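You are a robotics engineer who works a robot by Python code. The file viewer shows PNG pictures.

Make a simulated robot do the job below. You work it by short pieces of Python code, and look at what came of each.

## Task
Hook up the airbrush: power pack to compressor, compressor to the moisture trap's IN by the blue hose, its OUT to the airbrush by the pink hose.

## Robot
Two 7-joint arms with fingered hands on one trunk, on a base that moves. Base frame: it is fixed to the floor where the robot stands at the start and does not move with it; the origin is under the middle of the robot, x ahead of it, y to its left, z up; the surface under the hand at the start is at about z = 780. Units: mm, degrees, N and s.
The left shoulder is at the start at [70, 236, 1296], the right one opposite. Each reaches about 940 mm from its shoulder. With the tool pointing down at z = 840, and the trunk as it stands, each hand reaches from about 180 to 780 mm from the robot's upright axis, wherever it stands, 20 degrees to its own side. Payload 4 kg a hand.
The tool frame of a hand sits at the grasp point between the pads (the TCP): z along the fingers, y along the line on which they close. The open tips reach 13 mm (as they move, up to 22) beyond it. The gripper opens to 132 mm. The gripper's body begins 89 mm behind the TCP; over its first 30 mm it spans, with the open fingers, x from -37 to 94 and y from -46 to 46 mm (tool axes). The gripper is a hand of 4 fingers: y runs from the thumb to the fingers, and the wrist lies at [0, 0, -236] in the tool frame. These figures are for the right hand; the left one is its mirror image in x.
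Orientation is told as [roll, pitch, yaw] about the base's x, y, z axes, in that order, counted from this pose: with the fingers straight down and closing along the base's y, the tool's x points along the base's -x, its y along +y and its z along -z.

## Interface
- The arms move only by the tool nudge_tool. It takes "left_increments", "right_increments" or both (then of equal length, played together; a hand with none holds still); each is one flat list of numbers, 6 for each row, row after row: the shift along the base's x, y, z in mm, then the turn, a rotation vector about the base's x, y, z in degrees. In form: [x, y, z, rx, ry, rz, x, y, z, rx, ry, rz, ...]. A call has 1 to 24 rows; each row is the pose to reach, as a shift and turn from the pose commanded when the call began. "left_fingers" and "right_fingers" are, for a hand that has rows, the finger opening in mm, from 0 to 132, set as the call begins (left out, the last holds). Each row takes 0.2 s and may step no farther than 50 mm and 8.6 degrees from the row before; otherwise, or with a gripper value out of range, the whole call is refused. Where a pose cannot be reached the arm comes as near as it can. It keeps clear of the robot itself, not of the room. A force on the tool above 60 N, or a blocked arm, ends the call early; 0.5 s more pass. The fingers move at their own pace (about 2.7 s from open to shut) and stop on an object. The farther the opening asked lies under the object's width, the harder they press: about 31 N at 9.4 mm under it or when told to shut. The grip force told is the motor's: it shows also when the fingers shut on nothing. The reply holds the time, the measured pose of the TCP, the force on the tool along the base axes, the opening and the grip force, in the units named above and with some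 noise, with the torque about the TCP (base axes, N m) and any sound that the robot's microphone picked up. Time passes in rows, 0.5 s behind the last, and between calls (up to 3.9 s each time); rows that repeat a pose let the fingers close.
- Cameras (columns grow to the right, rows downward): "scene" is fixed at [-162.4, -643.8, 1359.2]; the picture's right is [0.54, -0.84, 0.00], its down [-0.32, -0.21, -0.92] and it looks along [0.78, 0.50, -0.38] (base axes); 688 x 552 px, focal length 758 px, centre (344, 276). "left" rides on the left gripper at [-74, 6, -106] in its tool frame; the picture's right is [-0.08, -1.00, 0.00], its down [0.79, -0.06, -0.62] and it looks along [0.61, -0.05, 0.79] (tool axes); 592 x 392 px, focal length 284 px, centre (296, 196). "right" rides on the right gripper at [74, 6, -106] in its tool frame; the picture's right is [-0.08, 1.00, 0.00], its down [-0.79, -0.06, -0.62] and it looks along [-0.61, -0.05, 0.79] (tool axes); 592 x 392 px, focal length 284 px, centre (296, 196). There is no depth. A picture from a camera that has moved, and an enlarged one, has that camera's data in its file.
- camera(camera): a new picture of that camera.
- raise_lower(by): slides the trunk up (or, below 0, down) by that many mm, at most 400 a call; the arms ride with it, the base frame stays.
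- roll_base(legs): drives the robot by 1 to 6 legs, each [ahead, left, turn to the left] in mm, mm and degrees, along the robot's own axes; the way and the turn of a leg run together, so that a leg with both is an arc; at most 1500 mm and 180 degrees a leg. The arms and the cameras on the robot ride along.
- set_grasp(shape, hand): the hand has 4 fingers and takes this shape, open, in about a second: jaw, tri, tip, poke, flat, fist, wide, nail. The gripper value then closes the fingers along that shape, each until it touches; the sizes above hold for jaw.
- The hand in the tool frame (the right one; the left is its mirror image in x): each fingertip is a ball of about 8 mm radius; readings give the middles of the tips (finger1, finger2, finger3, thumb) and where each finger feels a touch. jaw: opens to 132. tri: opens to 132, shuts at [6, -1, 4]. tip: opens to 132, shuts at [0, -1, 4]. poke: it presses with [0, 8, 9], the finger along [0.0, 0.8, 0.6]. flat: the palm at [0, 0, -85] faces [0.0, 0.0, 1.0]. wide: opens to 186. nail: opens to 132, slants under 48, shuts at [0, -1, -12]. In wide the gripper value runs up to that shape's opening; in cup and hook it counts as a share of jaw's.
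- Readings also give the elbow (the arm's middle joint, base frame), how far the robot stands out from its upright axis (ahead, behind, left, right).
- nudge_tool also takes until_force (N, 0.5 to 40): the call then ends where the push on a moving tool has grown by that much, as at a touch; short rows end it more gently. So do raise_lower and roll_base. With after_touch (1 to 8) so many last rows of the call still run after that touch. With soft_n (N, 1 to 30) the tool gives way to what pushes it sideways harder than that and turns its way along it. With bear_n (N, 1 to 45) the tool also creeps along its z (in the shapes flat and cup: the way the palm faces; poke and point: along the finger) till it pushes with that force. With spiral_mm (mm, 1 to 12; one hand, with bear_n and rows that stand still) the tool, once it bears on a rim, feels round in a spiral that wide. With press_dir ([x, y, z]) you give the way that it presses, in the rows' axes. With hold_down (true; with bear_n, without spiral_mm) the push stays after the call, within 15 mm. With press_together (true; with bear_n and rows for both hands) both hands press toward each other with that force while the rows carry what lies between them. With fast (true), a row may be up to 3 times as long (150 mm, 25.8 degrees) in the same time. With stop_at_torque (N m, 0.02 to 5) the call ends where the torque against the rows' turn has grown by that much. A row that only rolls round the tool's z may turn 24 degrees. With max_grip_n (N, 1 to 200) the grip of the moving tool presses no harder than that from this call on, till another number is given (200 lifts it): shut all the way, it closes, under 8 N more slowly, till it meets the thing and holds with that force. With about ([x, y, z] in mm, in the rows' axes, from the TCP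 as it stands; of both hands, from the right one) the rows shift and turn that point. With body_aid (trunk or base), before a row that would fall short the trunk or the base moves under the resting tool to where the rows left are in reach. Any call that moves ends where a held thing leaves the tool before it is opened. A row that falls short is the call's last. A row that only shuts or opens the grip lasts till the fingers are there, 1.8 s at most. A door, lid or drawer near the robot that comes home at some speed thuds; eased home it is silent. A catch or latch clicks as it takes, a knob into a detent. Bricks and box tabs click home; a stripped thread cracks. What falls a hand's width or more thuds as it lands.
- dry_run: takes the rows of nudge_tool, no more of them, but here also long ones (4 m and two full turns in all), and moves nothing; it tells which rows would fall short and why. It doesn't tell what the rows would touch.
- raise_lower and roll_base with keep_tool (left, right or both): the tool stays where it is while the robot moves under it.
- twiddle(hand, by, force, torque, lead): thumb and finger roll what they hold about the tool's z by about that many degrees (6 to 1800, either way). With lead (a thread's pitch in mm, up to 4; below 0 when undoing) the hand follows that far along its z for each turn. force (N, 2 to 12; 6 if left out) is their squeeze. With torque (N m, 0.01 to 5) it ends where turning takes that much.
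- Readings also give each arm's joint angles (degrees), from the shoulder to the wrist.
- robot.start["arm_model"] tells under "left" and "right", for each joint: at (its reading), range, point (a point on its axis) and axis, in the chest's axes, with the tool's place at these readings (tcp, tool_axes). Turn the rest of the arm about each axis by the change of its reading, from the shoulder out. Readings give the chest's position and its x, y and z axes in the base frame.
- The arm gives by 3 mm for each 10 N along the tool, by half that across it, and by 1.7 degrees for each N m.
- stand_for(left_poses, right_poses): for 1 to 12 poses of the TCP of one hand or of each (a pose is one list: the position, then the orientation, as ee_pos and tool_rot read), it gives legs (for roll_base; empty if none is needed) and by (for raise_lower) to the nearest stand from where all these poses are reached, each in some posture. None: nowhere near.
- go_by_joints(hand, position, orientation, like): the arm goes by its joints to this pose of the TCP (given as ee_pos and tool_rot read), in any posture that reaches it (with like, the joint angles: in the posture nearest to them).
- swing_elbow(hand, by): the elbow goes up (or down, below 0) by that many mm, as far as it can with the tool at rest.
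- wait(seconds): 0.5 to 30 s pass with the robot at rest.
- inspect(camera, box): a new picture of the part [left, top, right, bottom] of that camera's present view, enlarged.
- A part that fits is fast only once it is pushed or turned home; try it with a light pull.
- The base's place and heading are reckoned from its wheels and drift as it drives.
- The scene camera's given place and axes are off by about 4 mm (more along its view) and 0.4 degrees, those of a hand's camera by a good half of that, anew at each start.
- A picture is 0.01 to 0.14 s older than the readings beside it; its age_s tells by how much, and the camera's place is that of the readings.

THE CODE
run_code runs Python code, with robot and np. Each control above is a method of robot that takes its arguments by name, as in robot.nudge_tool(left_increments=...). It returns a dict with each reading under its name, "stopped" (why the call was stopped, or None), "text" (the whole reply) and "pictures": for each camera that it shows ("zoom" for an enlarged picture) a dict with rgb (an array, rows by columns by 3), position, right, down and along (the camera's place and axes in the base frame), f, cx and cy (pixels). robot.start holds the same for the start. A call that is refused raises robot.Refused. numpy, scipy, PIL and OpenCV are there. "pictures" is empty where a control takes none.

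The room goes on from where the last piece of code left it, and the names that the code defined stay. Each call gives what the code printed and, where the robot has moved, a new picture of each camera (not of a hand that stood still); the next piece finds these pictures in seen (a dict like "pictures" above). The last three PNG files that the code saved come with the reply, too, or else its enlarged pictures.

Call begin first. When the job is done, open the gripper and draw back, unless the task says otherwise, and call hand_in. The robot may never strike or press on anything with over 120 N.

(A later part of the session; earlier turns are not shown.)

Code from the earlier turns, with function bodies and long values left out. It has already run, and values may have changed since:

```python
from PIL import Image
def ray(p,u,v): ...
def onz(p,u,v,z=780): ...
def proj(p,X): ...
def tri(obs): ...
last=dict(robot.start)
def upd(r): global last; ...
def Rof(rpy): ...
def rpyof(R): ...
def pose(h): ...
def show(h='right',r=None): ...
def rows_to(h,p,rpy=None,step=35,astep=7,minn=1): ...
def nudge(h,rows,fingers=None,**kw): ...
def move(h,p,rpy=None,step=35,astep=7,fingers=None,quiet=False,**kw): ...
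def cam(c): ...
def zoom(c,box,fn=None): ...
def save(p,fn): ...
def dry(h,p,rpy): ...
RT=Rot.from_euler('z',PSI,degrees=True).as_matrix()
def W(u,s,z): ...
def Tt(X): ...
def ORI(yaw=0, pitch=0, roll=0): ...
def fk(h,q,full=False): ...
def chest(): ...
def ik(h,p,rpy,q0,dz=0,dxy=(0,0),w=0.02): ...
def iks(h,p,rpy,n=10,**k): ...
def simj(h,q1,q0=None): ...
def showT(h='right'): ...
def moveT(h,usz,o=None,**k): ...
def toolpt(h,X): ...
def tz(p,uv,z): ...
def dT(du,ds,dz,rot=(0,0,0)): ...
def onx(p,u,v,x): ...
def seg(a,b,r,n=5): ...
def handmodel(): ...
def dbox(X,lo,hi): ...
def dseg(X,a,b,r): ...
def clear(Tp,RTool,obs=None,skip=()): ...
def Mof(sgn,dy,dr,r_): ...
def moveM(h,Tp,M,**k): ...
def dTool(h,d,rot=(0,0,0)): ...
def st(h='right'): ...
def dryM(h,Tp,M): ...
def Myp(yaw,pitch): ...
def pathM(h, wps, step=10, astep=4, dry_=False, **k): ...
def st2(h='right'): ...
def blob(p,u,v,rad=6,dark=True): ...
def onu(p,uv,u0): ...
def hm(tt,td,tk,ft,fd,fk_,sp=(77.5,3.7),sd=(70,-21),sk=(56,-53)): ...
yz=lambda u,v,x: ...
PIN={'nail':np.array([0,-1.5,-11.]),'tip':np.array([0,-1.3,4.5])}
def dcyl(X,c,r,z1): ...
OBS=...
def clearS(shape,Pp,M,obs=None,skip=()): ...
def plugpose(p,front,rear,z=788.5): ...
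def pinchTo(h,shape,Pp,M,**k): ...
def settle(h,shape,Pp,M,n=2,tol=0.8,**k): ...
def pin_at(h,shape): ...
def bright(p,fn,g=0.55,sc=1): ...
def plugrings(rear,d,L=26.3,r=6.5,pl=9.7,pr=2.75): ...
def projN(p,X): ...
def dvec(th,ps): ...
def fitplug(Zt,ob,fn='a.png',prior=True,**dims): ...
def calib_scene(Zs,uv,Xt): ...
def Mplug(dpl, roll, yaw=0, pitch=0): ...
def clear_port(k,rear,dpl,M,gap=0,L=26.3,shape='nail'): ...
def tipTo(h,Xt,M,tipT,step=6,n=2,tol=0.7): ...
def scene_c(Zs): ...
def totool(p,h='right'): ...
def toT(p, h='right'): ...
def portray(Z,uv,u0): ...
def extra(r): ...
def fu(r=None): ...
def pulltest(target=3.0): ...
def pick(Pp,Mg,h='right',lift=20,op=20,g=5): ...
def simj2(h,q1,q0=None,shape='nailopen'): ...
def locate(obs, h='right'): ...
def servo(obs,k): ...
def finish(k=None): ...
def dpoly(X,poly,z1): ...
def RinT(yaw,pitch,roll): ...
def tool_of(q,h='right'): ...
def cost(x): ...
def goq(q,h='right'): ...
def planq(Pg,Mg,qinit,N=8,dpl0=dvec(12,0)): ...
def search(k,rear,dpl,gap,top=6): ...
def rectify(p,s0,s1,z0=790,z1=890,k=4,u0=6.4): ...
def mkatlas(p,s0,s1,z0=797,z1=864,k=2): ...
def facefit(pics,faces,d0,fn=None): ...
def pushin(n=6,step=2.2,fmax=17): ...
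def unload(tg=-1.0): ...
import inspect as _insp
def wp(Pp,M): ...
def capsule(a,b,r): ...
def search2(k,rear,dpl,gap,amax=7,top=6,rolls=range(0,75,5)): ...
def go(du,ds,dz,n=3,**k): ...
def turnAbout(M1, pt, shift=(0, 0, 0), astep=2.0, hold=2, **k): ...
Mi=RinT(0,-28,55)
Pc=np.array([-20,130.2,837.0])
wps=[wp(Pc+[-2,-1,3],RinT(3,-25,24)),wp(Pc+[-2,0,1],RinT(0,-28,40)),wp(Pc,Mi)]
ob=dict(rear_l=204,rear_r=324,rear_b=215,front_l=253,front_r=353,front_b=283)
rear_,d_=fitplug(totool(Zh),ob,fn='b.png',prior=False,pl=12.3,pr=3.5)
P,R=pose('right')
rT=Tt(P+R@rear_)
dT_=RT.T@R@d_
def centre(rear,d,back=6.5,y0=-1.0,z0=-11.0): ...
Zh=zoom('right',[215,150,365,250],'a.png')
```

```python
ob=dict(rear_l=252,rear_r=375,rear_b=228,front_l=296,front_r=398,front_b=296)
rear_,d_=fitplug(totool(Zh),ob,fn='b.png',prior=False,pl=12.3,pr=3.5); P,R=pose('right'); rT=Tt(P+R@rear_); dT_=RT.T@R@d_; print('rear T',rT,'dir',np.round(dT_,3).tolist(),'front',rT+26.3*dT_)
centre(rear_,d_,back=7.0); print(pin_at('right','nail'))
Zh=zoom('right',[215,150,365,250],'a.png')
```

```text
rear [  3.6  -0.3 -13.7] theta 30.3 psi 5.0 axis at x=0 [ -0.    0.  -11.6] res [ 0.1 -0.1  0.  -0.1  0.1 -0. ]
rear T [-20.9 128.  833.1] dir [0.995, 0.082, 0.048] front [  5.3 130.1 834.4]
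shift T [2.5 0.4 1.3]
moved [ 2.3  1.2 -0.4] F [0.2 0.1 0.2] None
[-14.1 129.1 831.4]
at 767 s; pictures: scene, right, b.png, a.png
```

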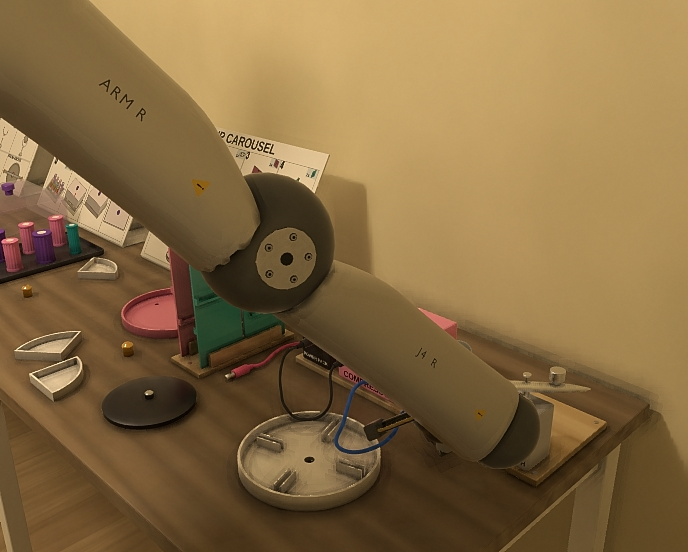

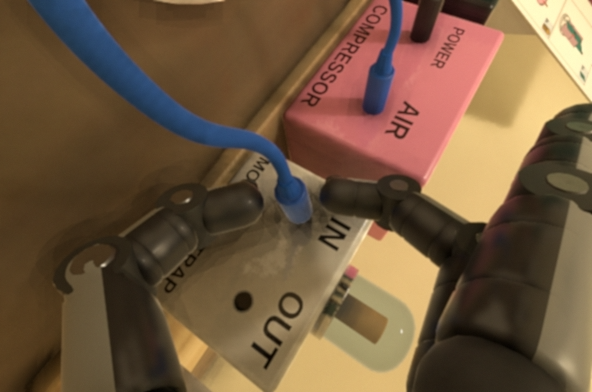

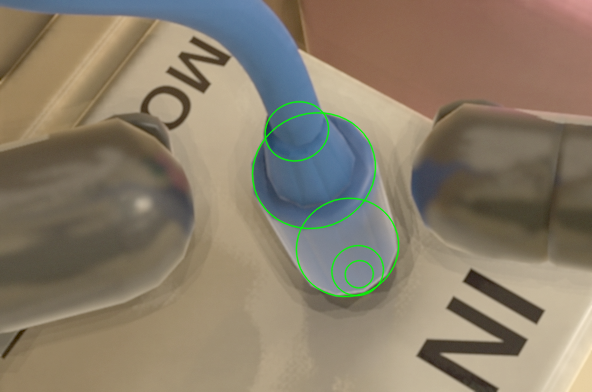

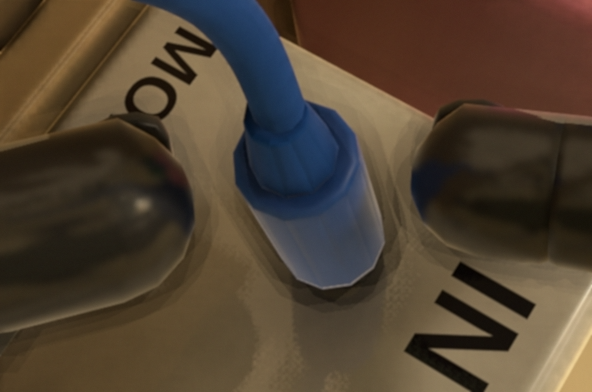

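```python
r=nudge('right',[[0]*6]*6,fingers=0,max_grip_n=10); st2()
r=nudge('right',[[0]*6]*4,fingers=0,max_grip_n=26); st2(); print(np.round(RT.T@np.array(r['right_ft_torque']),2).tolist())
t_=last.get('right_touch')
if t_ and t_[1] and t_[3] and not t_[0] and not t_[2]:
    go(0,1.2,2.2,n=2)
    sn=pushin(n=7,step=2.0,fmax=20); print(sn)
Zh=zoom('right',[215,150,365,250],'b.png')
```

```text
t 769.4 T [ -8.6 139.6 828.1] w 9.4 g 9.7 tips [-0.8, 12.3, -10.5] [0.0, -15.1, -12.9] touch [None, [-0.7, 5.7, -8.9], None, [0.5, -7.7, -12.8]] F [0.3 0.8 0.6] None
    spare [22.7, 84.0, 1.4] [-23.0, 86.1, 1.2]
t 770.3 T [ -7.7 139.6 829. ] w 7.8 g 26.4 tips [-0.8, 12.3, -10.5] [-0.3, -12.6, -14.3] touch [None, [-0.6, 7.0, -10.2], None, [-0.2, -5.8, -14.4]] F [1.1 2.2 1. ] None
    spare [22.5, 88.2, 0.2] [-23.2, 84.7, 1.5]
[0.02, -0.07, 0.05]
moved [-1.8  0.7  0.8] F [ 0.1  0.5 -1.3] None
T [ -8.3 139.9 829.8] F [-4.4  0.6  0.5] tq [-0.03, -0.02, -0.03] g 26.0 [None, [-0.3, 7.3, -9.7], None, [0.3, -5.9, -13.0]]
T [ -7.1 140.7 828.1] F [-7.   0.6  0.7] tq [-0.0, -0.04, -0.07] g 25.5 [None, [-1.3, 6.5, -9.9], None, [-0.2, -6.4, -12.9]]
T [ -6.2 139.6 829.5] F [-9.5  1.6  0.3] tq [0.02, -0.07, -0.07] g 26.2 [None, [-1.0, 6.4, -9.6], None, [0.2, -5.8, -12.8]]
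T [ -3.5 139.6 829.7] F [-11.    1.2   0.2] tq [0.0, -0.06, -0.06] g 26.4 [None, [-0.9, 5.9, -9.7], None, [-0.5, -6.7, -12.6]]
   >> ['heard: snap']
T [ -2.7 141.2 830.8] F [-9.3  0.7  0. ] tq [0.01, -0.02, -0.03] g 26.2 [None, [-0.3, 6.0, -10.5], None, [-1.1, -7.3, -13.3]]
True
at 777 s; pictures: scene, right, b.png
```

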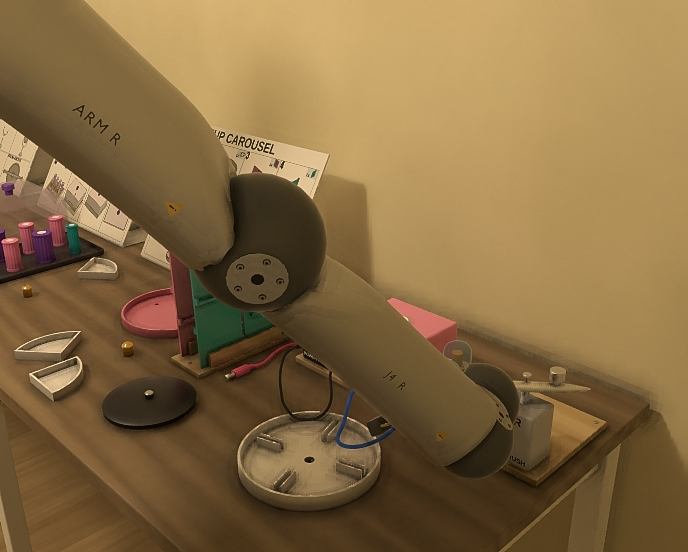

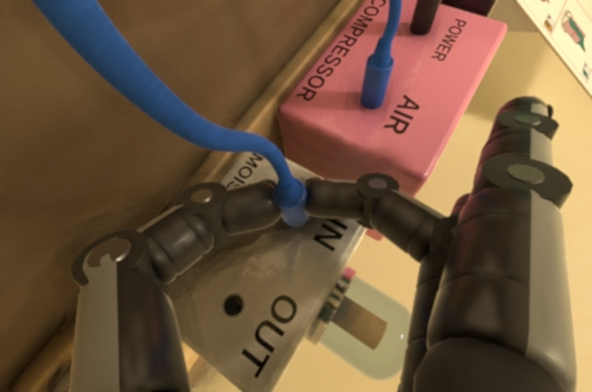

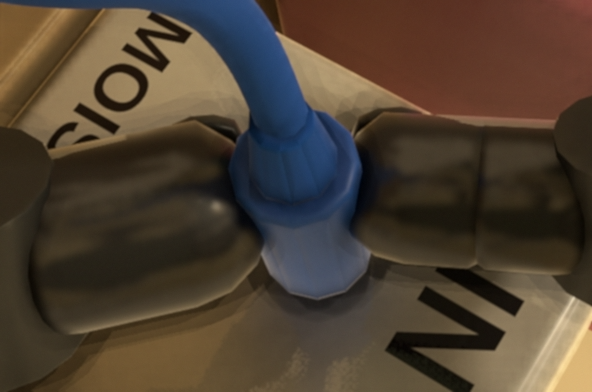

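```python
finish()
P,R=pose('right'); M0=RT.T@R; p0=pin_at('right','nail')
wps=[wp(p0+[-35,-20,45],M0),wp((-130,90,960),RinT(0,-35,25))]
for T_,M in wps: print(clearS('nailopen',T_+M@PIN['nail'],M))
Zh=zoom('right',[200,100,400,232],'b.png')
r=pathM('right',wps,step=12,astep=4,until_force=5); st(); print(last['right_joint angles'],Tt(np.array(last['right_elbow'])))
```

```text
t 778.2 T [ -1.4 141.1 828.7] w 8.5 g 26.2 tips [-0.5, 11.4, -12.0] [-0.3, -12.6, -14.3] touch [None, [-1.1, 6.4, -10.0], None, [-0.6, -6.7, -12.9]] F [-11.5   1.6   0.6] None
  u -1.6 F [-7.   1.4 -0.7]
  u -0.1 F [-1.3  1.7 -1.1]
  u -0.3 F [ 1.1 -0.  -3.3]
  u -0.6 F [ 4.3  1.  -2. ]
t 784.0 T [ -3.2 142.3 831. ] w 25.8 g 0.2 tips [0.1, 20.3, -10.2] [-0.3, -21.7, -12.6] touch None F [ 0.7 -0.1 -0.5] None
t 786.0 T [-25.9 116.6 848.1] w 25.8 g 0.0 tips [0.1, 20.3, -10.2] [-0.3, -21.7, -12.6] touch None F [-0.4 -0.2  0.2] None
(51.4, 'brush')
(125.9, 'brush')
end err [ 2.9 -2.7  0.9] []
t 793.0 T [-120.8   92.5  953.4] w 25.8 g 0.1 tips [0.1, 20.3, -10.2] [-0.3, -21.7, -12.6] touch None F [-0.1  1.4 -0.5] None
[-7.4, 11.7, 18.6, 109.3, -68.8, -44.5, -21.1] [-574.6   26.  1096.5]
at 793 s; pictures: scene, right, b.png
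```

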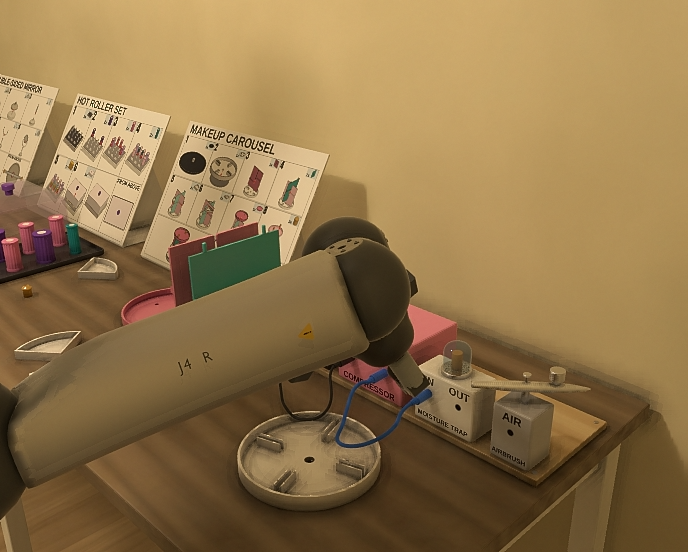

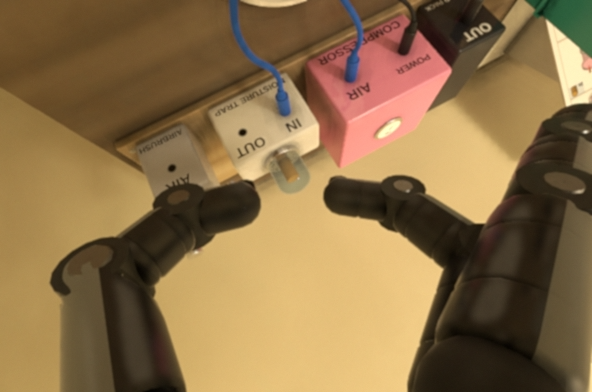

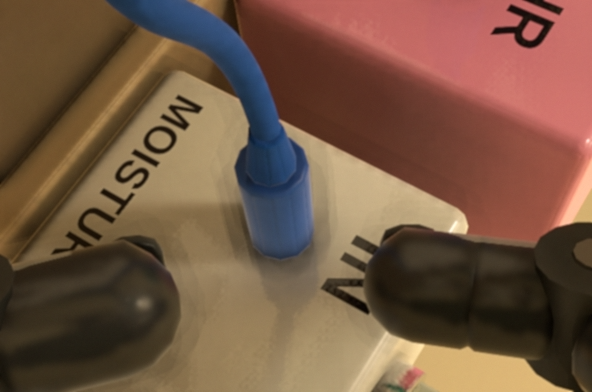

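```python
wps=[(np.array([-150,200,1020.]),RinT(10,-20,10)),(np.array([-170,330,1020.]),RinT(15,-8,5))]
for T_,M in wps: print(clearS('nailopen',T_+M@PIN['nail'],M))
pathM('right',wps,dry_=True)
r=pathM('right',wps,step=20,astep=5,until_force=5); st(); print(last['right_joint angles'],Tt(np.array(last['right_elbow'])))
Zh=zoom('right',[196,0,496,200],'a.png'); Zs=zoom('scene',[150,290,350,450],'b.png')
```

```text
(165.6, 'rack')
(62.5, 'rack')
28 every row is in reach
end err [-2.6  2.2  0.1] []
t 803.9 T [-172.6  332.2 1020.1] w 25.8 g 0.0 tips [0.1, 20.3, -10.2] [-0.3, -21.7, -12.6] touch None F [-0.3  0.1  0.6] None
[73.4, 20.2, -88.9, 105.6, -81.4, -22.1, 67.1] [-238.5   12.7 1337. ]
at 804 s; pictures: scene, right, a.png, b.png
```

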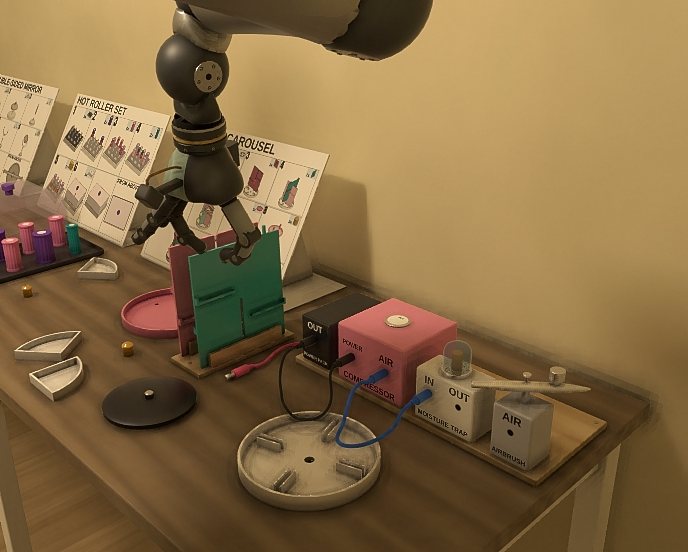

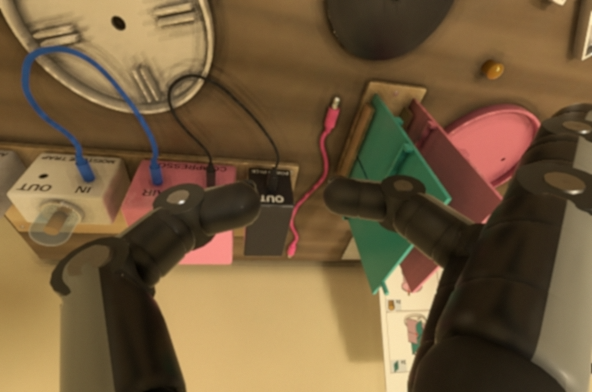

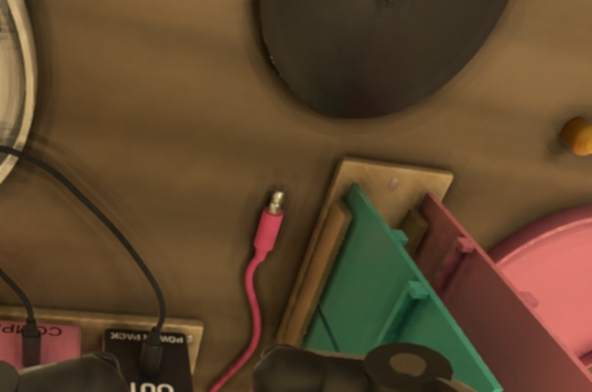

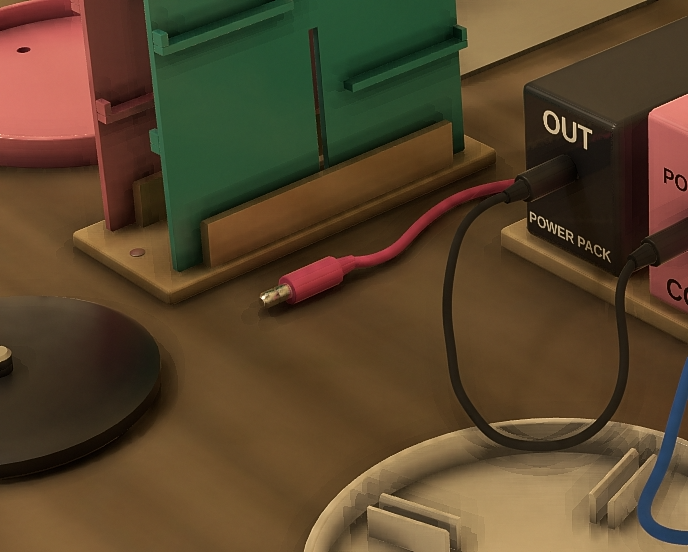

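```python
pr_=seen['right']
a,b,yw=plugpose(Zh,(273,214),(263,250))
print('scene',plugpose(Zs,(287,292),(334,271)))
print('hose',[tz(Zh,uv,785) for uv in ((250,272),(250,295),(257,325),(250,352),(215,388))])
print('hose far',[tz(pr_,uv,785) for uv in ((294,208),(291,222),(296,238),(291,253))])
print('rack base',[tz(Zh,uv,790) for uv in ((343,157),(454,173),(277,343))])
print('rack scene',[tz(Zs,uv,790) for uv in ((168,293),(75,233),(496,149))])
print('plate bottom',tz(Zs,(175,270),790),tz(Zs,(463,150),790))
print('disc',[tz(Zh,uv,790) for uv in ((355,117),(262,30),(275,70),(440,88),(497,22))])
print('dish',[tz(pr_,uv,804) for uv in ((214,30),(205,72),(175,108),(140,113),(60,85),(0,5))])
print('black loop',[tz(Zh,uv,z) for uv,z in (((0,149),808),((60,183),812),((130,255),820),((162,305),830))])
Zf=zoom('right',[256,190,336,270],'a.png')
```

```text
front [-91.1 421.  788.5] rear [-64.  421.6 788.5] len 27.1 yaw -178.7
front [-90.3 426.1 788.5] rear [-64.2 426.4 788.5] len 26.1 yaw -179.5
scene (array([-90.3, 426.1, 788.5]), array([-64.2, 426.4, 788.5]), np.float64(-179.46218353944082))
hose [array([-43.2, 418.3, 785. ]), array([-23.4, 423.4, 785. ]), array([  4.2, 436.2, 785. ]), array([ 32.7, 437.8, 785. ]), array([ 76.8, 417.6, 785. ])]
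hose far [array([103.3, 403.9, 785. ]), array([141.9, 405.2, 785. ]), array([190.6, 423.7, 785. ]), array([243.7, 422.8, 785. ])]
rack base [array([-134.3,  453. ,  790. ]), array([-134.7,  529.2,  790. ]), array([ 16.8, 455.3, 790. ])]
rack scene [array([-129.1,  459.8,  790. ]), array([-127.5,  535. ,  790. ]), array([ 64.3, 463.8, 790. ])]
plate bottom [-115.2  474.6  790. ] [ 52.3 474.2 790. ]
disc [array([-157.7,  451.4,  790. ]), array([-191.4,  385.7,  790. ]), array([-174.4,  397.7,  790. ]), array([-180.1,  494.6,  790. ]), array([-215.1,  509.4,  790. ])]
dish [array([-164.5,  275. ,  804. ]), array([-122.7,  265.1,  804. ]), array([-76.5, 230.4, 804. ]), array([-65.2, 191.6, 804. ]), array([-88.3, 119.5, 804. ]), array([-156.1,   97.9,  804. ])]
black loop [array([-118.8,  255.4,  808. ]), array([-105.8,  287. ,  812. ]), array([-69.3, 329.4, 820. ]), array([-41.2, 352.4, 830. ])]
at 804 s; pictures: a.png
```

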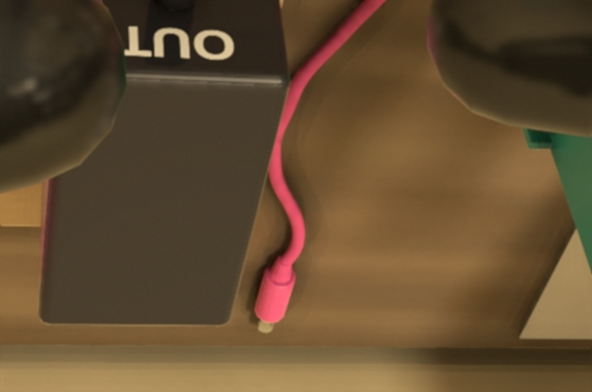

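```python
s0=robot.start['pictures']['scene']; s1=cam('scene')
Image.fromarray(np.hstack([s0['rgb'],s1['rgb']])).save('a.png')
print(tz(s1,(149,395),795),tz(s0,(149,395),795))
print('far plug',plugpose(Zf,(269,315),(281,276)))
print('card',tz(Zf,(520,340),783),tz(Zf,(578,230),783),'edge',tz(Zf,(300,345),782), 'board',tz(Zf,(20,226),794))
```

```text
[-216.8  454.8  795. ] [-216.8  454.8  795. ]
front [243.3 421.3 788.5] rear [214.3 421.4 788.5] len 29.0 yaw -0.1
far plug (array([243.3, 421.3, 788.5]), array([214.3, 421.4, 788.5]), np.float64(-0.13658542810508914))
card [269.1 544.1 783. ] [184.3 543.5 783. ] edge [277.1 441.9 782. ] board [177.4 314.  794. ]
at 804 s; pictures: a.png
```

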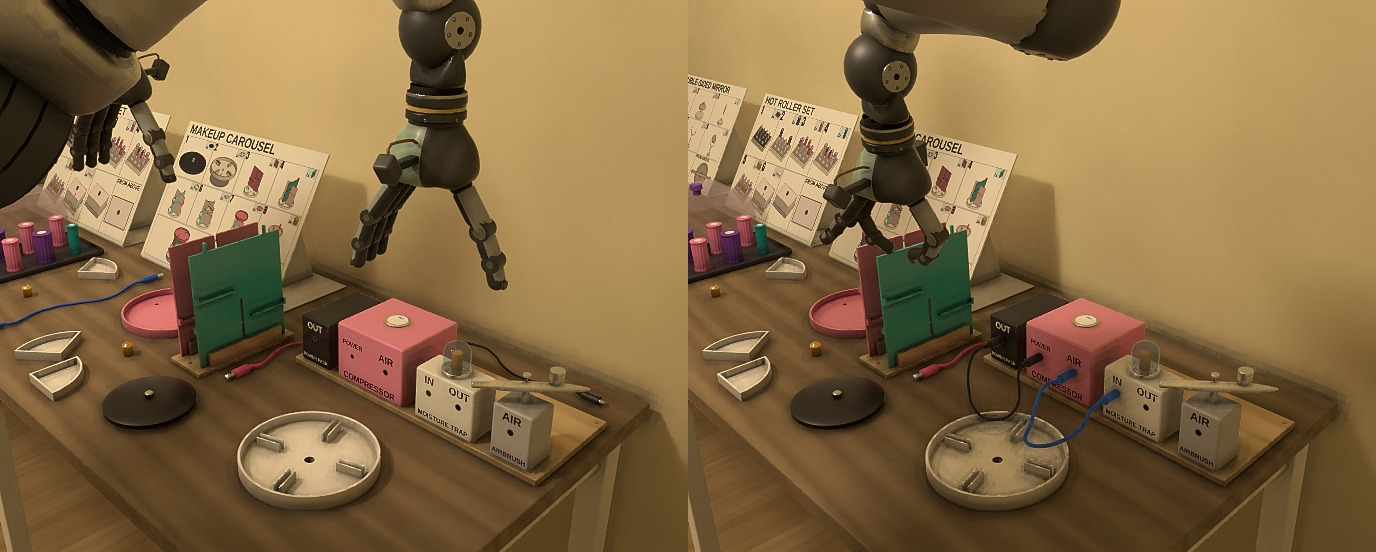

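```python
print(last['stands out'],last['robot x, y, heading'],last['chest position'],last['trunk travel left (down, up)'])
import re
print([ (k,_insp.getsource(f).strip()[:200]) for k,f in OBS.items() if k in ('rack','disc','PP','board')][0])
print('plate top',tri([(Zs,(0,0))]) if False else None)
bT=Tt(np.r_[last['robot x, y, heading'][:2],0]); print('base T',bT)
Pf=np.array([220.5,421.5,788.5]); Mf=RinT(0,-22,4); Tf=Pf-Mf@PIN['nail']
for bu in (-630,-580,-540):
  for bs in (480,560,640):
    for cz in (1200,1300):
        d=RT@np.array([bu-bT[0],bs-bT[1],0]); q,e,mg,el=ik('right',W(*Tf),rpyof(RT@Mf),np.array([50,30,-50,60,-30,0,10.]),dz=cz-last['chest position'][2],dxy=d[:2])
        print(bu,bs,cz,q.round(0),'e %.1f mg %.0f'%(e,mg),'elbow',Tt(el).round(0))
```

```text
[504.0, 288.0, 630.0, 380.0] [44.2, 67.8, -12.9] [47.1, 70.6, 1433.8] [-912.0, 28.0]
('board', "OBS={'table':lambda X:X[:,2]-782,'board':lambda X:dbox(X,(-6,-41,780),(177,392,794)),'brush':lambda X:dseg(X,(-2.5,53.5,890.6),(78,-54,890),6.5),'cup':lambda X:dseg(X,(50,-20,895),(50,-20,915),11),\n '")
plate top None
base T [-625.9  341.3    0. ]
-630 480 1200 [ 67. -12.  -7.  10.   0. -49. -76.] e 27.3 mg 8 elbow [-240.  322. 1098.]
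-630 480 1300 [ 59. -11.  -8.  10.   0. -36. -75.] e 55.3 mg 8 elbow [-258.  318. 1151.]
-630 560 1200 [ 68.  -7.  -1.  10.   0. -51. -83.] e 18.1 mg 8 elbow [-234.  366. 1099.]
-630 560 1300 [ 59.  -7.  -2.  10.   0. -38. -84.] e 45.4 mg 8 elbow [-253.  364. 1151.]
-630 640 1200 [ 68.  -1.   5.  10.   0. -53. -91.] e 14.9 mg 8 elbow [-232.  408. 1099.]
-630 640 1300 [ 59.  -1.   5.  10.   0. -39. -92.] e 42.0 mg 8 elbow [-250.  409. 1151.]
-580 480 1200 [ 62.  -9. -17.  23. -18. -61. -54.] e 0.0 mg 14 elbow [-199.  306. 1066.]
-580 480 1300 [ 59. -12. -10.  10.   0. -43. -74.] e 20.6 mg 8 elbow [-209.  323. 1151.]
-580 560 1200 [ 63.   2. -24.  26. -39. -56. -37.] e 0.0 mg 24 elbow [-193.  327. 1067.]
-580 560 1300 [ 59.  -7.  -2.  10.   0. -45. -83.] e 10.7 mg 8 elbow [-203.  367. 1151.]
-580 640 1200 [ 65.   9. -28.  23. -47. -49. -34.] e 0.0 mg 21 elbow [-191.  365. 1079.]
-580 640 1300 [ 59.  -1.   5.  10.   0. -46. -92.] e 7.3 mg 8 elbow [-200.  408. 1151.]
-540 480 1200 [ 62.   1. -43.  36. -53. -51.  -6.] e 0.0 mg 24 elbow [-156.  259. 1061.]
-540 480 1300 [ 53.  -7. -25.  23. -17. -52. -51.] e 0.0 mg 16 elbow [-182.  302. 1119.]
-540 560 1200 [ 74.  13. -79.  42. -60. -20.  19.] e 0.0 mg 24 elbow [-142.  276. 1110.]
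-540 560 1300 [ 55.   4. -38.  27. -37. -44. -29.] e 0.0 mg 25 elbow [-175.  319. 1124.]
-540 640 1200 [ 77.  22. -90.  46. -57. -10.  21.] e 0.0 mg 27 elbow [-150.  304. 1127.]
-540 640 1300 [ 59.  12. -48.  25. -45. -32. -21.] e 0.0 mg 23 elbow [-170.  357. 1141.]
at 804 s; pictures: none, as the robot has not moved
```

```python
print(Tt(pose('left')[0]),last['left_tool_rot'],Tt(np.array(last['left_elbow'])),last['left_joint angles'])
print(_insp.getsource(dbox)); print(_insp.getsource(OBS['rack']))
# plate top from scene + hand view
Xp=tri([(s0,(189,258)),(pr_,(375,293))]) ; print(Xp)
```

```text
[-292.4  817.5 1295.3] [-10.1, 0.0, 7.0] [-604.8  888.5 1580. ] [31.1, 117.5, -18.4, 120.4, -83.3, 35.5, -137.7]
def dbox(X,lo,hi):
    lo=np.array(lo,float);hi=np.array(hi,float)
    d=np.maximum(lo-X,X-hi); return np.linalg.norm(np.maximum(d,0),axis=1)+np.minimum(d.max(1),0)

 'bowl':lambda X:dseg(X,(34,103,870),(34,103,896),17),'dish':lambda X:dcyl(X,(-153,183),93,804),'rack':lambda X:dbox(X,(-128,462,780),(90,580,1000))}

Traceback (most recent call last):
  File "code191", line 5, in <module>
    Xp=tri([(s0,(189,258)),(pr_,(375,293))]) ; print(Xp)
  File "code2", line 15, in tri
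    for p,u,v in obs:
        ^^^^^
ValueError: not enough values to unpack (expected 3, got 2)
at 804 s; pictures: none, as the robot has not moved
```

```python
def on_s(p,uv,s_):
    o,d=ray(p,*uv); o=Tt(o); d=RT.T@d; return o+d*(s_-o[1])/d[1]
print(on_s(s0,(189,258),474),on_s(s0,(279,231),474),on_s(s0,(204,243),474),on_s(s0,(169,247),515))
print('card',tz(s0,(289,286),783),on_s(s0,(328,154),544))
OBS['disc']=lambda X:dcyl(X,(-218,452),65,795)
OBS['rack']=lambda X:dbox(X,(-131,458,780),(66,540,965))
OBS['card']=lambda X:dbox(X,(150,542,780),(282,800,1020))
OBS['wall']=lambda X:280-X[:,0]
OBS['blu2']=capsule((0,129.5,836),(-32,129,835),6.5)
print(clearS('nailopen',Pf,Mf,skip=('table',)))
r=moveM('right',np.array([-170,200,1080.]),RinT(0,-30,5),step=25,astep=5)
print(last['right_joint angles'],Tt(np.array(last['right_elbow'])))
```

```text
[-120.2  474.   971.3] [ 47.7 474.  971.3] [-93.1 474.  987.1] [-126.2  515.   978.9]
card [200.4 633.6 783. ] [ 222.1  544.  1053.4]
(8.4, 'card')
  OFF TARGET [ 4.8  1.3 -1.5] []
right t 805.7 T [-165.6  202.3 1078.5] err [ 4.4  2.3 -1.5] F(T) [-0.2 -1.1  0.3] w 25.8 g 0.0 stop None
[93.7, 38.9, -110.7, 134.6, -70.8, -40.8, 92.6] [-270.5  -93.7 1438.9]
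at 806 s; pictures: scene, right
```

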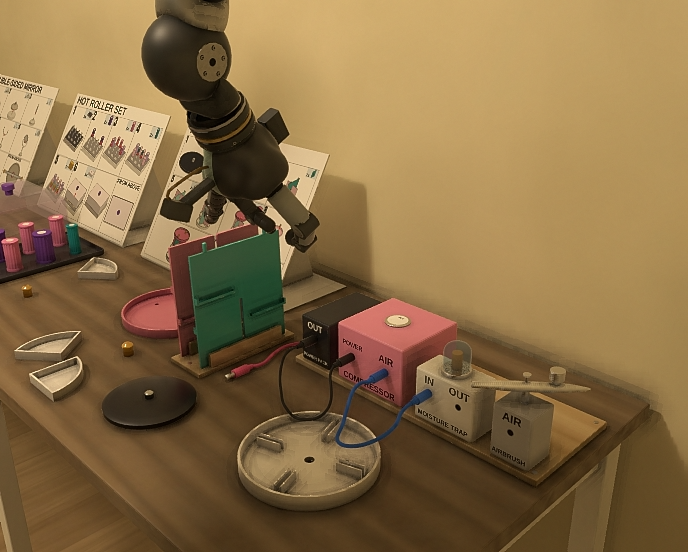

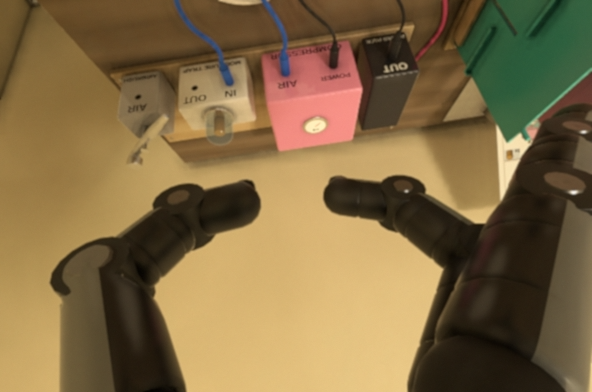

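```python
def driveT(u,s,**k):
    x,y,hd=last['robot x, y, heading']; tg=W(u,s,0)[:2]-[x,y]; c_,s_=np.cos(np.radians(hd)),np.sin(np.radians(hd))
    r=upd(robot.roll_base(legs=[[float(c_*tg[0]+s_*tg[1]),float(-s_*tg[0]+c_*tg[1]),0]],**k)); print('base',Tt(np.r_[last['robot x, y, heading'][:2],0]),last['robot x, y, heading'],r['stopped']); extra(r); return r
OBS['rack']=lambda X:dbox(X,(-131,458,780),(66,540,990))
driveT(-626,560); driveT(-545,560); st()
```

```text
base [-626.5  565.3    0. ] [91.3, 286.8, -13.0] None
base [-546.8  561.4    0. ] [168.3, 266.0, -13.1] None
t 809.8 T [ -82.8  420.  1077. ] w 25.8 g 0.0 tips [0.1, 20.3, -10.2] [-0.3, -21.7, -12.6] touch None F [0.3 0.6 0.1] None
at 810 s; pictures: scene, right, left
```

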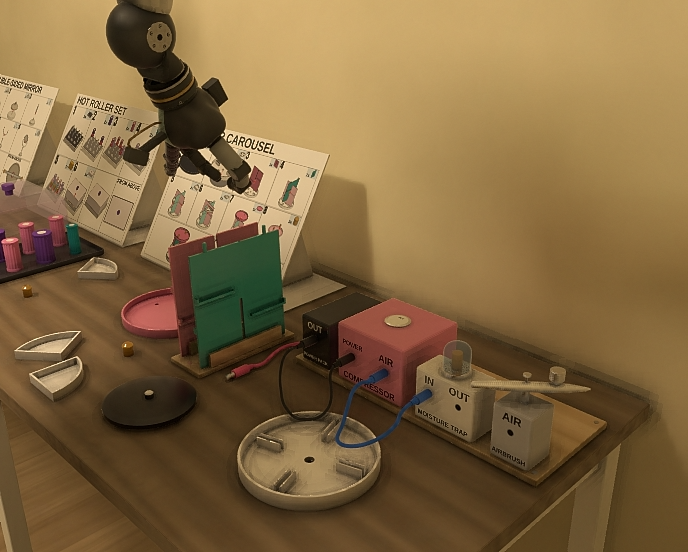

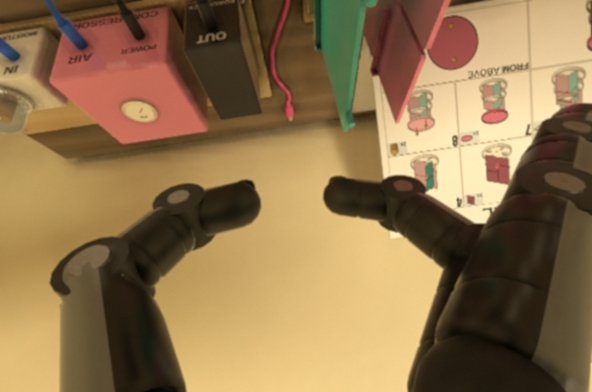

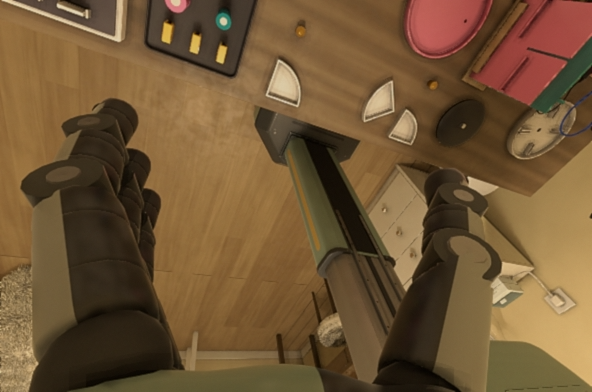

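```python
wps=[wp((20,390,1075),RinT(0,-25,4)),wp((150,385,1050),RinT(0,-18,4))]
for T_,M in wps: print(clearS('nailopen',T_+M@PIN['nail'],M))
pathM('right',wps,dry_=True)
r=pathM('right',wps,step=20,astep=5,until_force=6); st(); print(last['right_joint angles'],Tt(np.array(last['right_elbow'])),last['chest position'])
r=upd(robot.raise_lower(by=1270-last['chest position'][2],keep_tool='right')); st(); print(last['right_joint angles'],Tt(np.array(last['right_elbow'])),last['chest position'])
```

```text
(74.7, 'rack')
(57.0, 'card')
27 every row is in reach
end err [-2.2 -1.  -0.3] []
t 819.9 T [ 151.2  386.3 1039.4] w 25.8 g 0.1 tips [0.1, 20.3, -10.2] [-0.3, -21.7, -12.6] touch None F [-0.1 -0.2 -0.2] None
[89.7, 26.6, -107.5, 73.5, -57.6, -6.3, 47.0] [-162.3  191.  1419.7] [173.1, 266.2, 1430.6]
t 822.9 T [ 149.   385.9 1039.3] w 25.8 g 0.0 tips [0.1, 20.3, -10.2] [-0.3, -21.7, -12.6] touch None F [-0.5  0.1 -0.1] None
[104.6, 27.7, -102.9, 76.8, -71.9, 2.9, 49.8] [-169.6  183.8 1346.2] [170.6, 265.0, 1270.4]
at 823 s; pictures: scene, right, left
```

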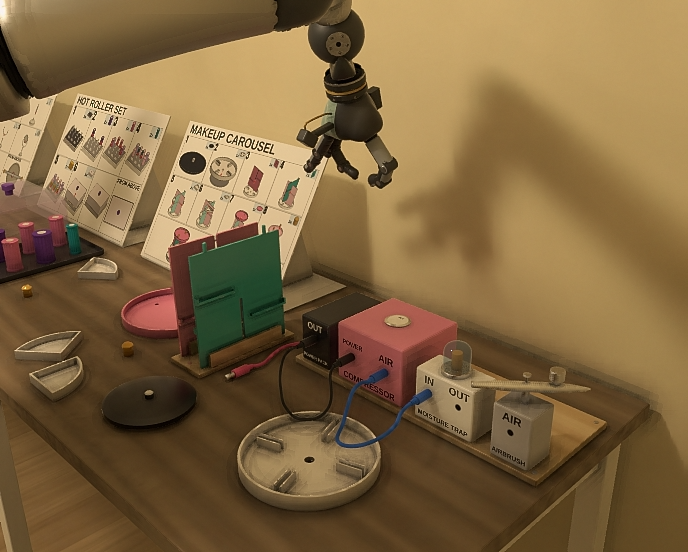

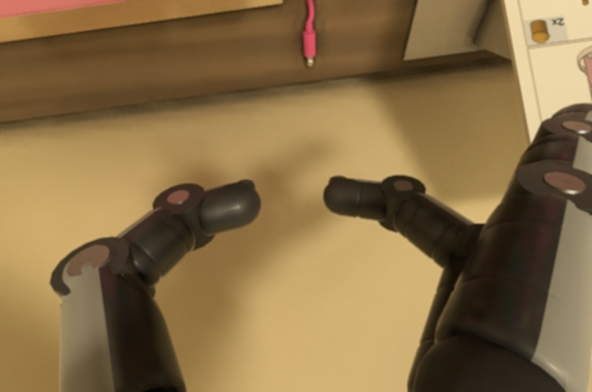

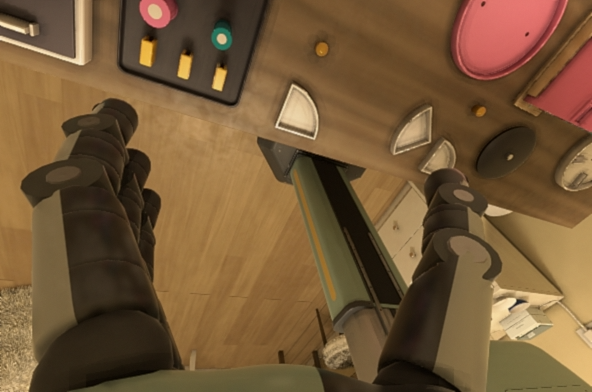

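```python
pr2=seen['right']; Zf=zoom('right',[270,0,350,80],'a.png')
print('foot',tz(pr2,(403,60),783),tz(pr2,(416,2),783))
a,b,yw=plugpose(pr2,(309.5,55),(309,35))
# card edge: intersect the plane through the hand camera's view of the edge with scene rays on the same edge
o,d1=ray(pr2,502,2); _,d2=ray(pr2,529,140); n_=np.cross(d1,d2)
for uv in ((328,154),(308,216),(290,272)):
    o2,d=ray(s0,*uv); print('card edge',Tt(o2+d*((o-o2)@n_)/(d@n_)))
print('wall',tz(pr2,(300,85),782))
```

```text
foot [260.2 541.6 783. ] [193.6 539.8 783. ]
front [235.2 421.  788.5] rear [211.8 421.2 788.5] len 23.4 yaw -0.5
card edge [ 212.5  533.9 1056.6]
card edge [191.4 564.9 942.6]
card edge [171.8 595.8 831.3]
wall [278.8 407.6 782. ]
at 823 s; pictures: a.png
```

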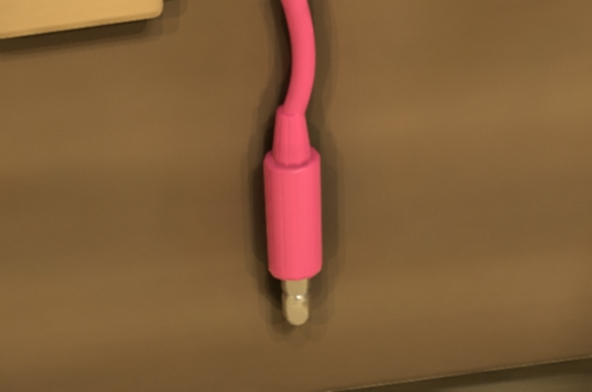

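```python
a,b,yw=plugpose(Zf,(296,270),(292,159))
Mf=RinT(0,-22,4)
wps=[wp((200,400,950),Mf),wp((205,410,870),Mf),wp((210,418,840),Mf)]
for T_,M in wps: print(clearS('nailopen',T_+M@PIN['nail'],M))
pathM('right',wps+[wp((217,421,788),Mf)],dry_=True)
r=pathM('right',wps,step=14,astep=4,until_force=4,fingers=20); st(); print(last['right_joint angles'],Tt(np.array(last['right_elbow'])),last['chest position'])
Zh=zoom('right',[200,80,400,212],'a.png')
```

```text
front [235.4 421.6 788.5] rear [209.  421.5 788.5] len 26.4 yaw 0.2
(29.9, 'card')
(19.9, 'card')
(11.9, 'card')
32 every row is in reach
end err [ 0.5  0.9 -0.6] []
t 832.6 T [214.6 421.1 829.3] w 19.4 g 0.1 tips [0.0, 16.4, -10.9] [-0.4, -19.0, -12.1] touch None F [ 0.  -1.  -0.1] None
[83.7, 12.2, -112.0, 49.0, -48.6, -1.1, 41.5] [-140.5  272.4 1219.5] [172.8, 265.6, 1271.2]
at 833 s; pictures: scene, right, a.png
```

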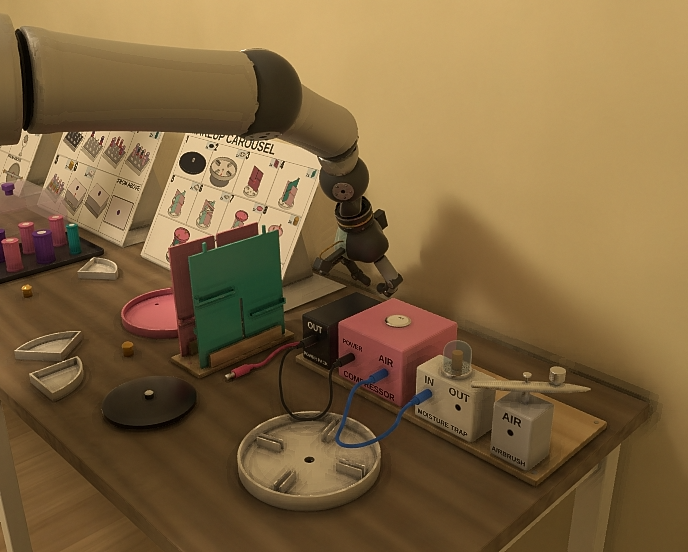

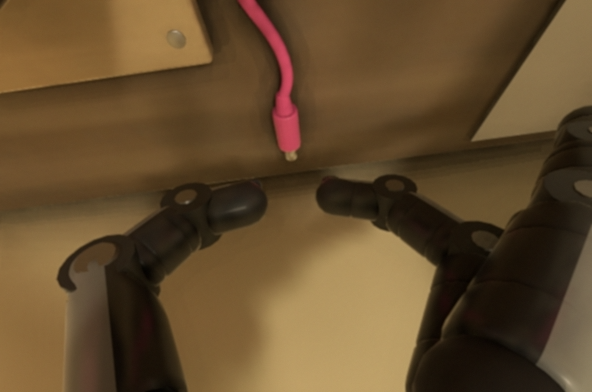

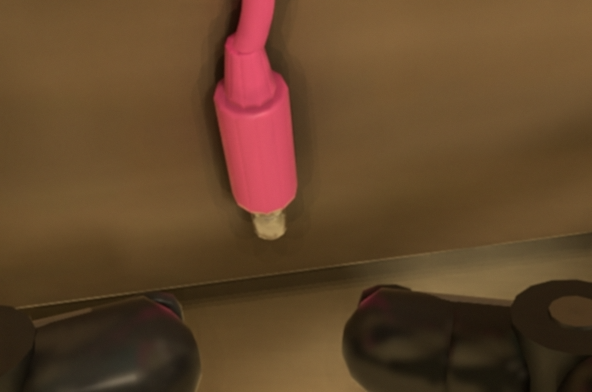

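```python
a,b,yw=plugpose(Zh,(266,191),(251,92))
OBS['blu2']=capsule((0,129.5,836),(-34,129,835),6.5)
for th,rr in ((4,np.array([5.5,-3,-4.4])),(12,np.array([5,-2.5,-7.5])),(22,np.array([5,-2,-11.]))):
    print('theta',th)
    search2('OUT',rr,dvec(th,0),6,6,top=3,rolls=range(0,70,10)); search2('AIRb',rr,dvec(th,0),6,6,top=3,rolls=range(0,70,10))
```

```text
front [236.8 421.5 788.5] rear [210.1 421.3 788.5] len 26.6 yaw 0.4
theta 4
OUT 6 6 [((10.3, 'block'), 50, -4.0, -4.0), ((8.6, 'block'), 40, 4.0, -4.0), ((8.4, 'bowl'), 50, -4.0, -2.0)]
AIRb 6 6 [((-0.2, 'brush'), 60, -6.0, 0.0), ((-0.5, 'brush'), 60, 4.0, -4.0), ((-0.6, 'brush'), 60, -4.0, 0.0)]
theta 12
OUT 6 6 [((13.4, 'brush'), 50, 0.0, -6.0), ((13.1, 'bowl'), 50, -4.0, -4.0), ((13.1, 'brush'), 50, -2.0, -4.0)]
AIRb 6 6 [((-0.2, 'brush'), 60, -6.0, 0.0), ((-0.4, 'brush'), 60, 4.0, -4.0), ((-0.6, 'brush'), 60, -4.0, 0.0)]
theta 22
OUT 6 6 [((15.2, 'bowl'), 50, -4.0, -4.0), ((15.1, 'bowl'), 50, 0.0, -2.0), ((14.8, 'board'), 50, -2.0, -4.0)]
AIRb 6 6 [((0.3, 'brush'), 60, -6.0, 0.0), ((0.2, 'brush'), 60, 4.0, -4.0), ((-0.0, 'brush'), 60, -4.0, 0.0)]
at 833 s; pictures: none, as the robot has not moved
```

```python
dv=(a-b)/np.linalg.norm(a-b); mid=(a+b)/2; Pp=mid-dv*(13.15-5.0); Pp[2]=788.5; print(Pp)
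r=pinchTo('right','nail',Pp+[0,0,22],Mf,step=10,astep=4)
ok=pick(Pp,Mf,op=20); print(ok)
Zh=zoom('right',[215,150,365,250],'a.png')
```

```text
[215.3 421.3 788.5]
right t 833.6 T [220.5 423.9 800.8] err [1.  0.4 0.4] F(T) [-0.1 -0.  -1.2] w 19.4 g 0.1 stop None
pinch at [213.9 419.8 798.1]
t 837.0 T [218.  421.1 779.4] w 19.4 g 0.0 tips [0.0, 16.4, -10.9] [-0.4, -19.0, -12.1] touch [None, None, None, [6.3, -20.4, -3.3]] F [-0.9  0.7  0.3] stopped in row 7 (right hand): the force on the tool changed by as much as was asked; the commanded pose now lies on the row's line, as far along as the tool got
  pinch [213.9 418.8 789.5]
  pinch [214.9 419.4 790.2] [None, None, None, [5.6, -20.2, -3.7]]
t 840.5 T [218.7 422.6 779.6] w 8.3 g 4.8 tips [0.2, 11.3, -10.9] [0.3, -15.8, -12.8] touch [[24.9, 97.1, -2.0], [0.2, 4.8, -10.3], None, [1.3, -10.1, -11.1]] F [-0.2  0.6  4. ] None
    spare [22.7, 97.3, -8.3] [-23.5, 90.6, -1.9]
t 842.0 T [217.  421.7 798.1] w 8.2 g 3.0 tips [-0.6, 10.3, -9.7] [0.3, -15.8, -12.8] touch [None, [-0.8, 5.3, -10.3], None, [0.6, -8.4, -10.2]] F [-0.3  0.8 -0.6] None
    spare [23.6, 92.1, -3.2] [-22.4, 94.3, -6.0]
True
at 842 s; pictures: scene, right, a.png
```

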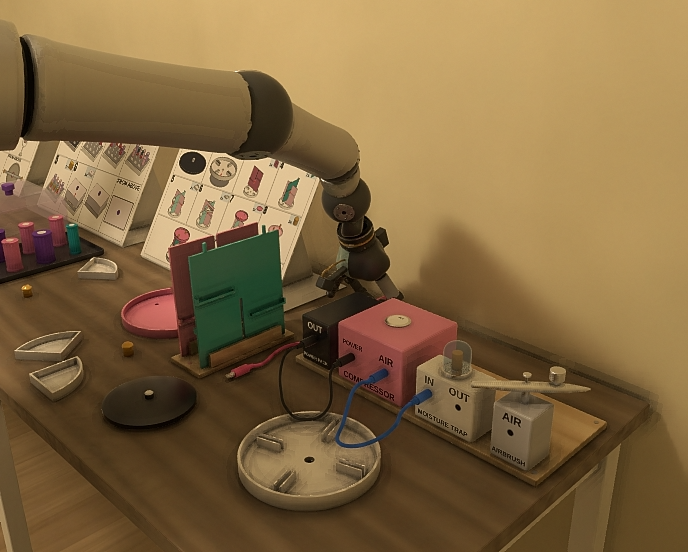

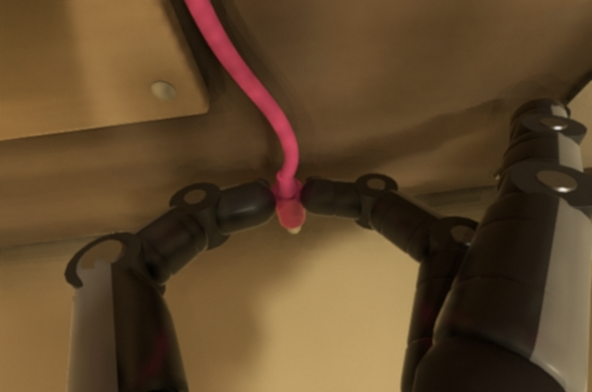

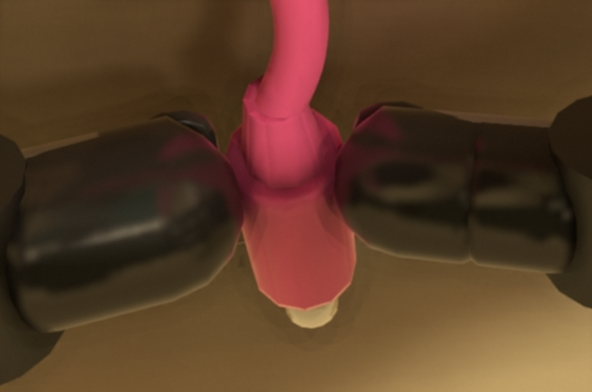

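```python
r=nudge('right',[[0]*6]*6,fingers=0,max_grip_n=11); st2()
wps=[wp((208,412,850),RinT(0,-28,4)),wp((190,405,905),RinT(0,-38,4))]
for T_,M in wps: print(clearS('nail',T_+M@PIN['nail'],M))
r=pathM('right',wps,step=8,astep=3,until_force=4); st2(); print(last['right_joint angles'],Tt(np.array(last['right_elbow'])),last['chest position'])
Zh=zoom('right',[215,150,365,250],'a.png')
```

```text
t 843.5 T [217.1 421.5 798.3] w 7.5 g 5.0 tips [-0.6, 10.3, -9.7] [0.2, -14.7, -12.9] touch [None, [0.0, 5.8, -10.1], None, [1.3, -8.1, -10.7]] F [-0.1 -0.1 -0.2] None
    spare [23.7, 82.7, 1.5] [-23.0, 82.9, 1.3]
(29.8, 'rack')
(24.3, 'rack')
end err [ 0.9 -1.6  1. ] []
t 848.0 T [197.7 405.5 897.5] w 7.5 g 4.7 tips [-0.6, 10.3, -9.7] [0.2, -14.7, -12.9] touch [None, [0.7, 5.5, -9.8], None, [0.6, -8.1, -10.3]] F [-0.1  0.4  0.6] None
    spare [23.7, 82.7, 1.5] [-23.4, 82.2, 2.6]
[88.6, 28.6, -109.9, 80.9, -41.4, -25.1, 47.4] [-163.8  178.9 1251.9] [170.9, 265.7, 1269.7]
at 848 s; pictures: scene, right, a.png
```

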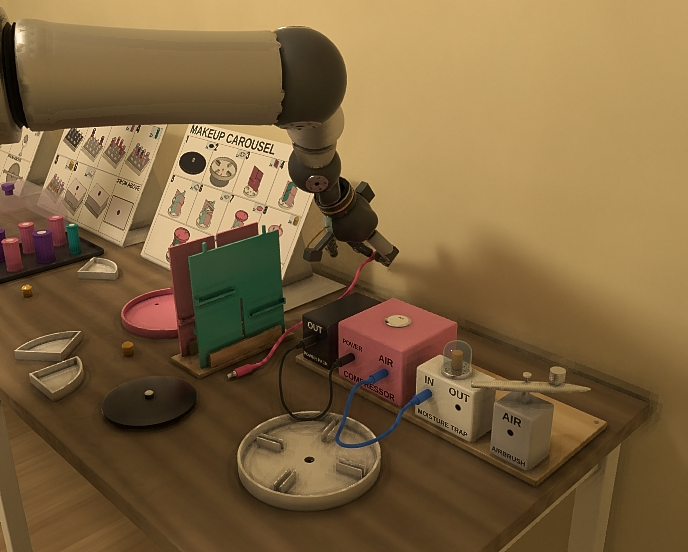

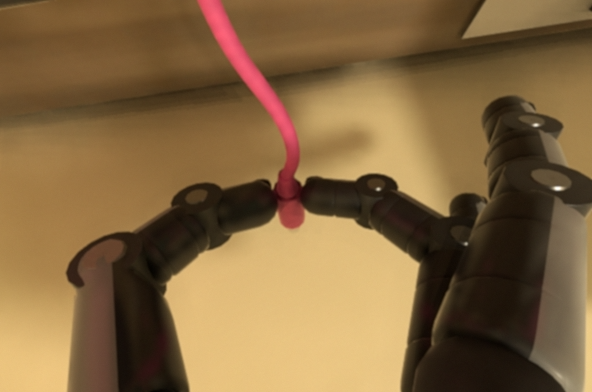

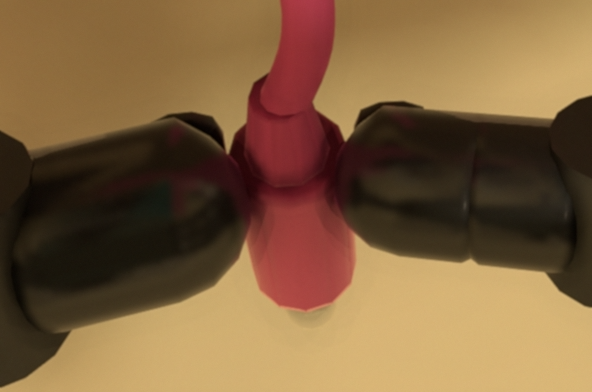

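```python
r=upd(robot.raise_lower(by=1400-last['chest position'][2],keep_tool='right')); st()
r=upd(robot.swing_elbow(hand='right',by=-160)); st(); print(last['right_joint angles'],Tt(np.array(last['right_elbow'])),last['chest position'])
wps=[wp((160,398,960),RinT(0,-52,4)),wp((120,390,1030),RinT(0,-70,4))]
for T_,M in wps: print(clearS('nail',T_+M@PIN['nail'],M))
pathM('right',wps,dry_=True)
```

```text
t 851.0 T [198.9 407.  895.4] w 7.5 g 5.3 tips [-0.6, 10.3, -9.7] [0.2, -14.7, -12.9] touch [None, [-0.1, 4.3, -9.8], None, [1.4, -8.1, -9.3]] F [ 0.1 -0.6 -1.1] None
t 853.2 T [198.8 406.8 895.8] w 7.5 g 5.3 tips [-0.6, 10.3, -9.7] [0.2, -14.7, -12.9] touch [None, [-0.1, 5.5, -10.0], None, [0.9, -8.0, -9.8]] F [-0.2 -0.8 -0.2] None
[38.0, 18.9, -43.7, 65.9, -24.2, -47.0, -24.0] [-257.3  227.9 1150.2] [171.2, 265.8, 1400.9]
(19.9, 'rack')
(26.5, 'rack')
17 every row is in reach
at 853 s; pictures: scene, left
```

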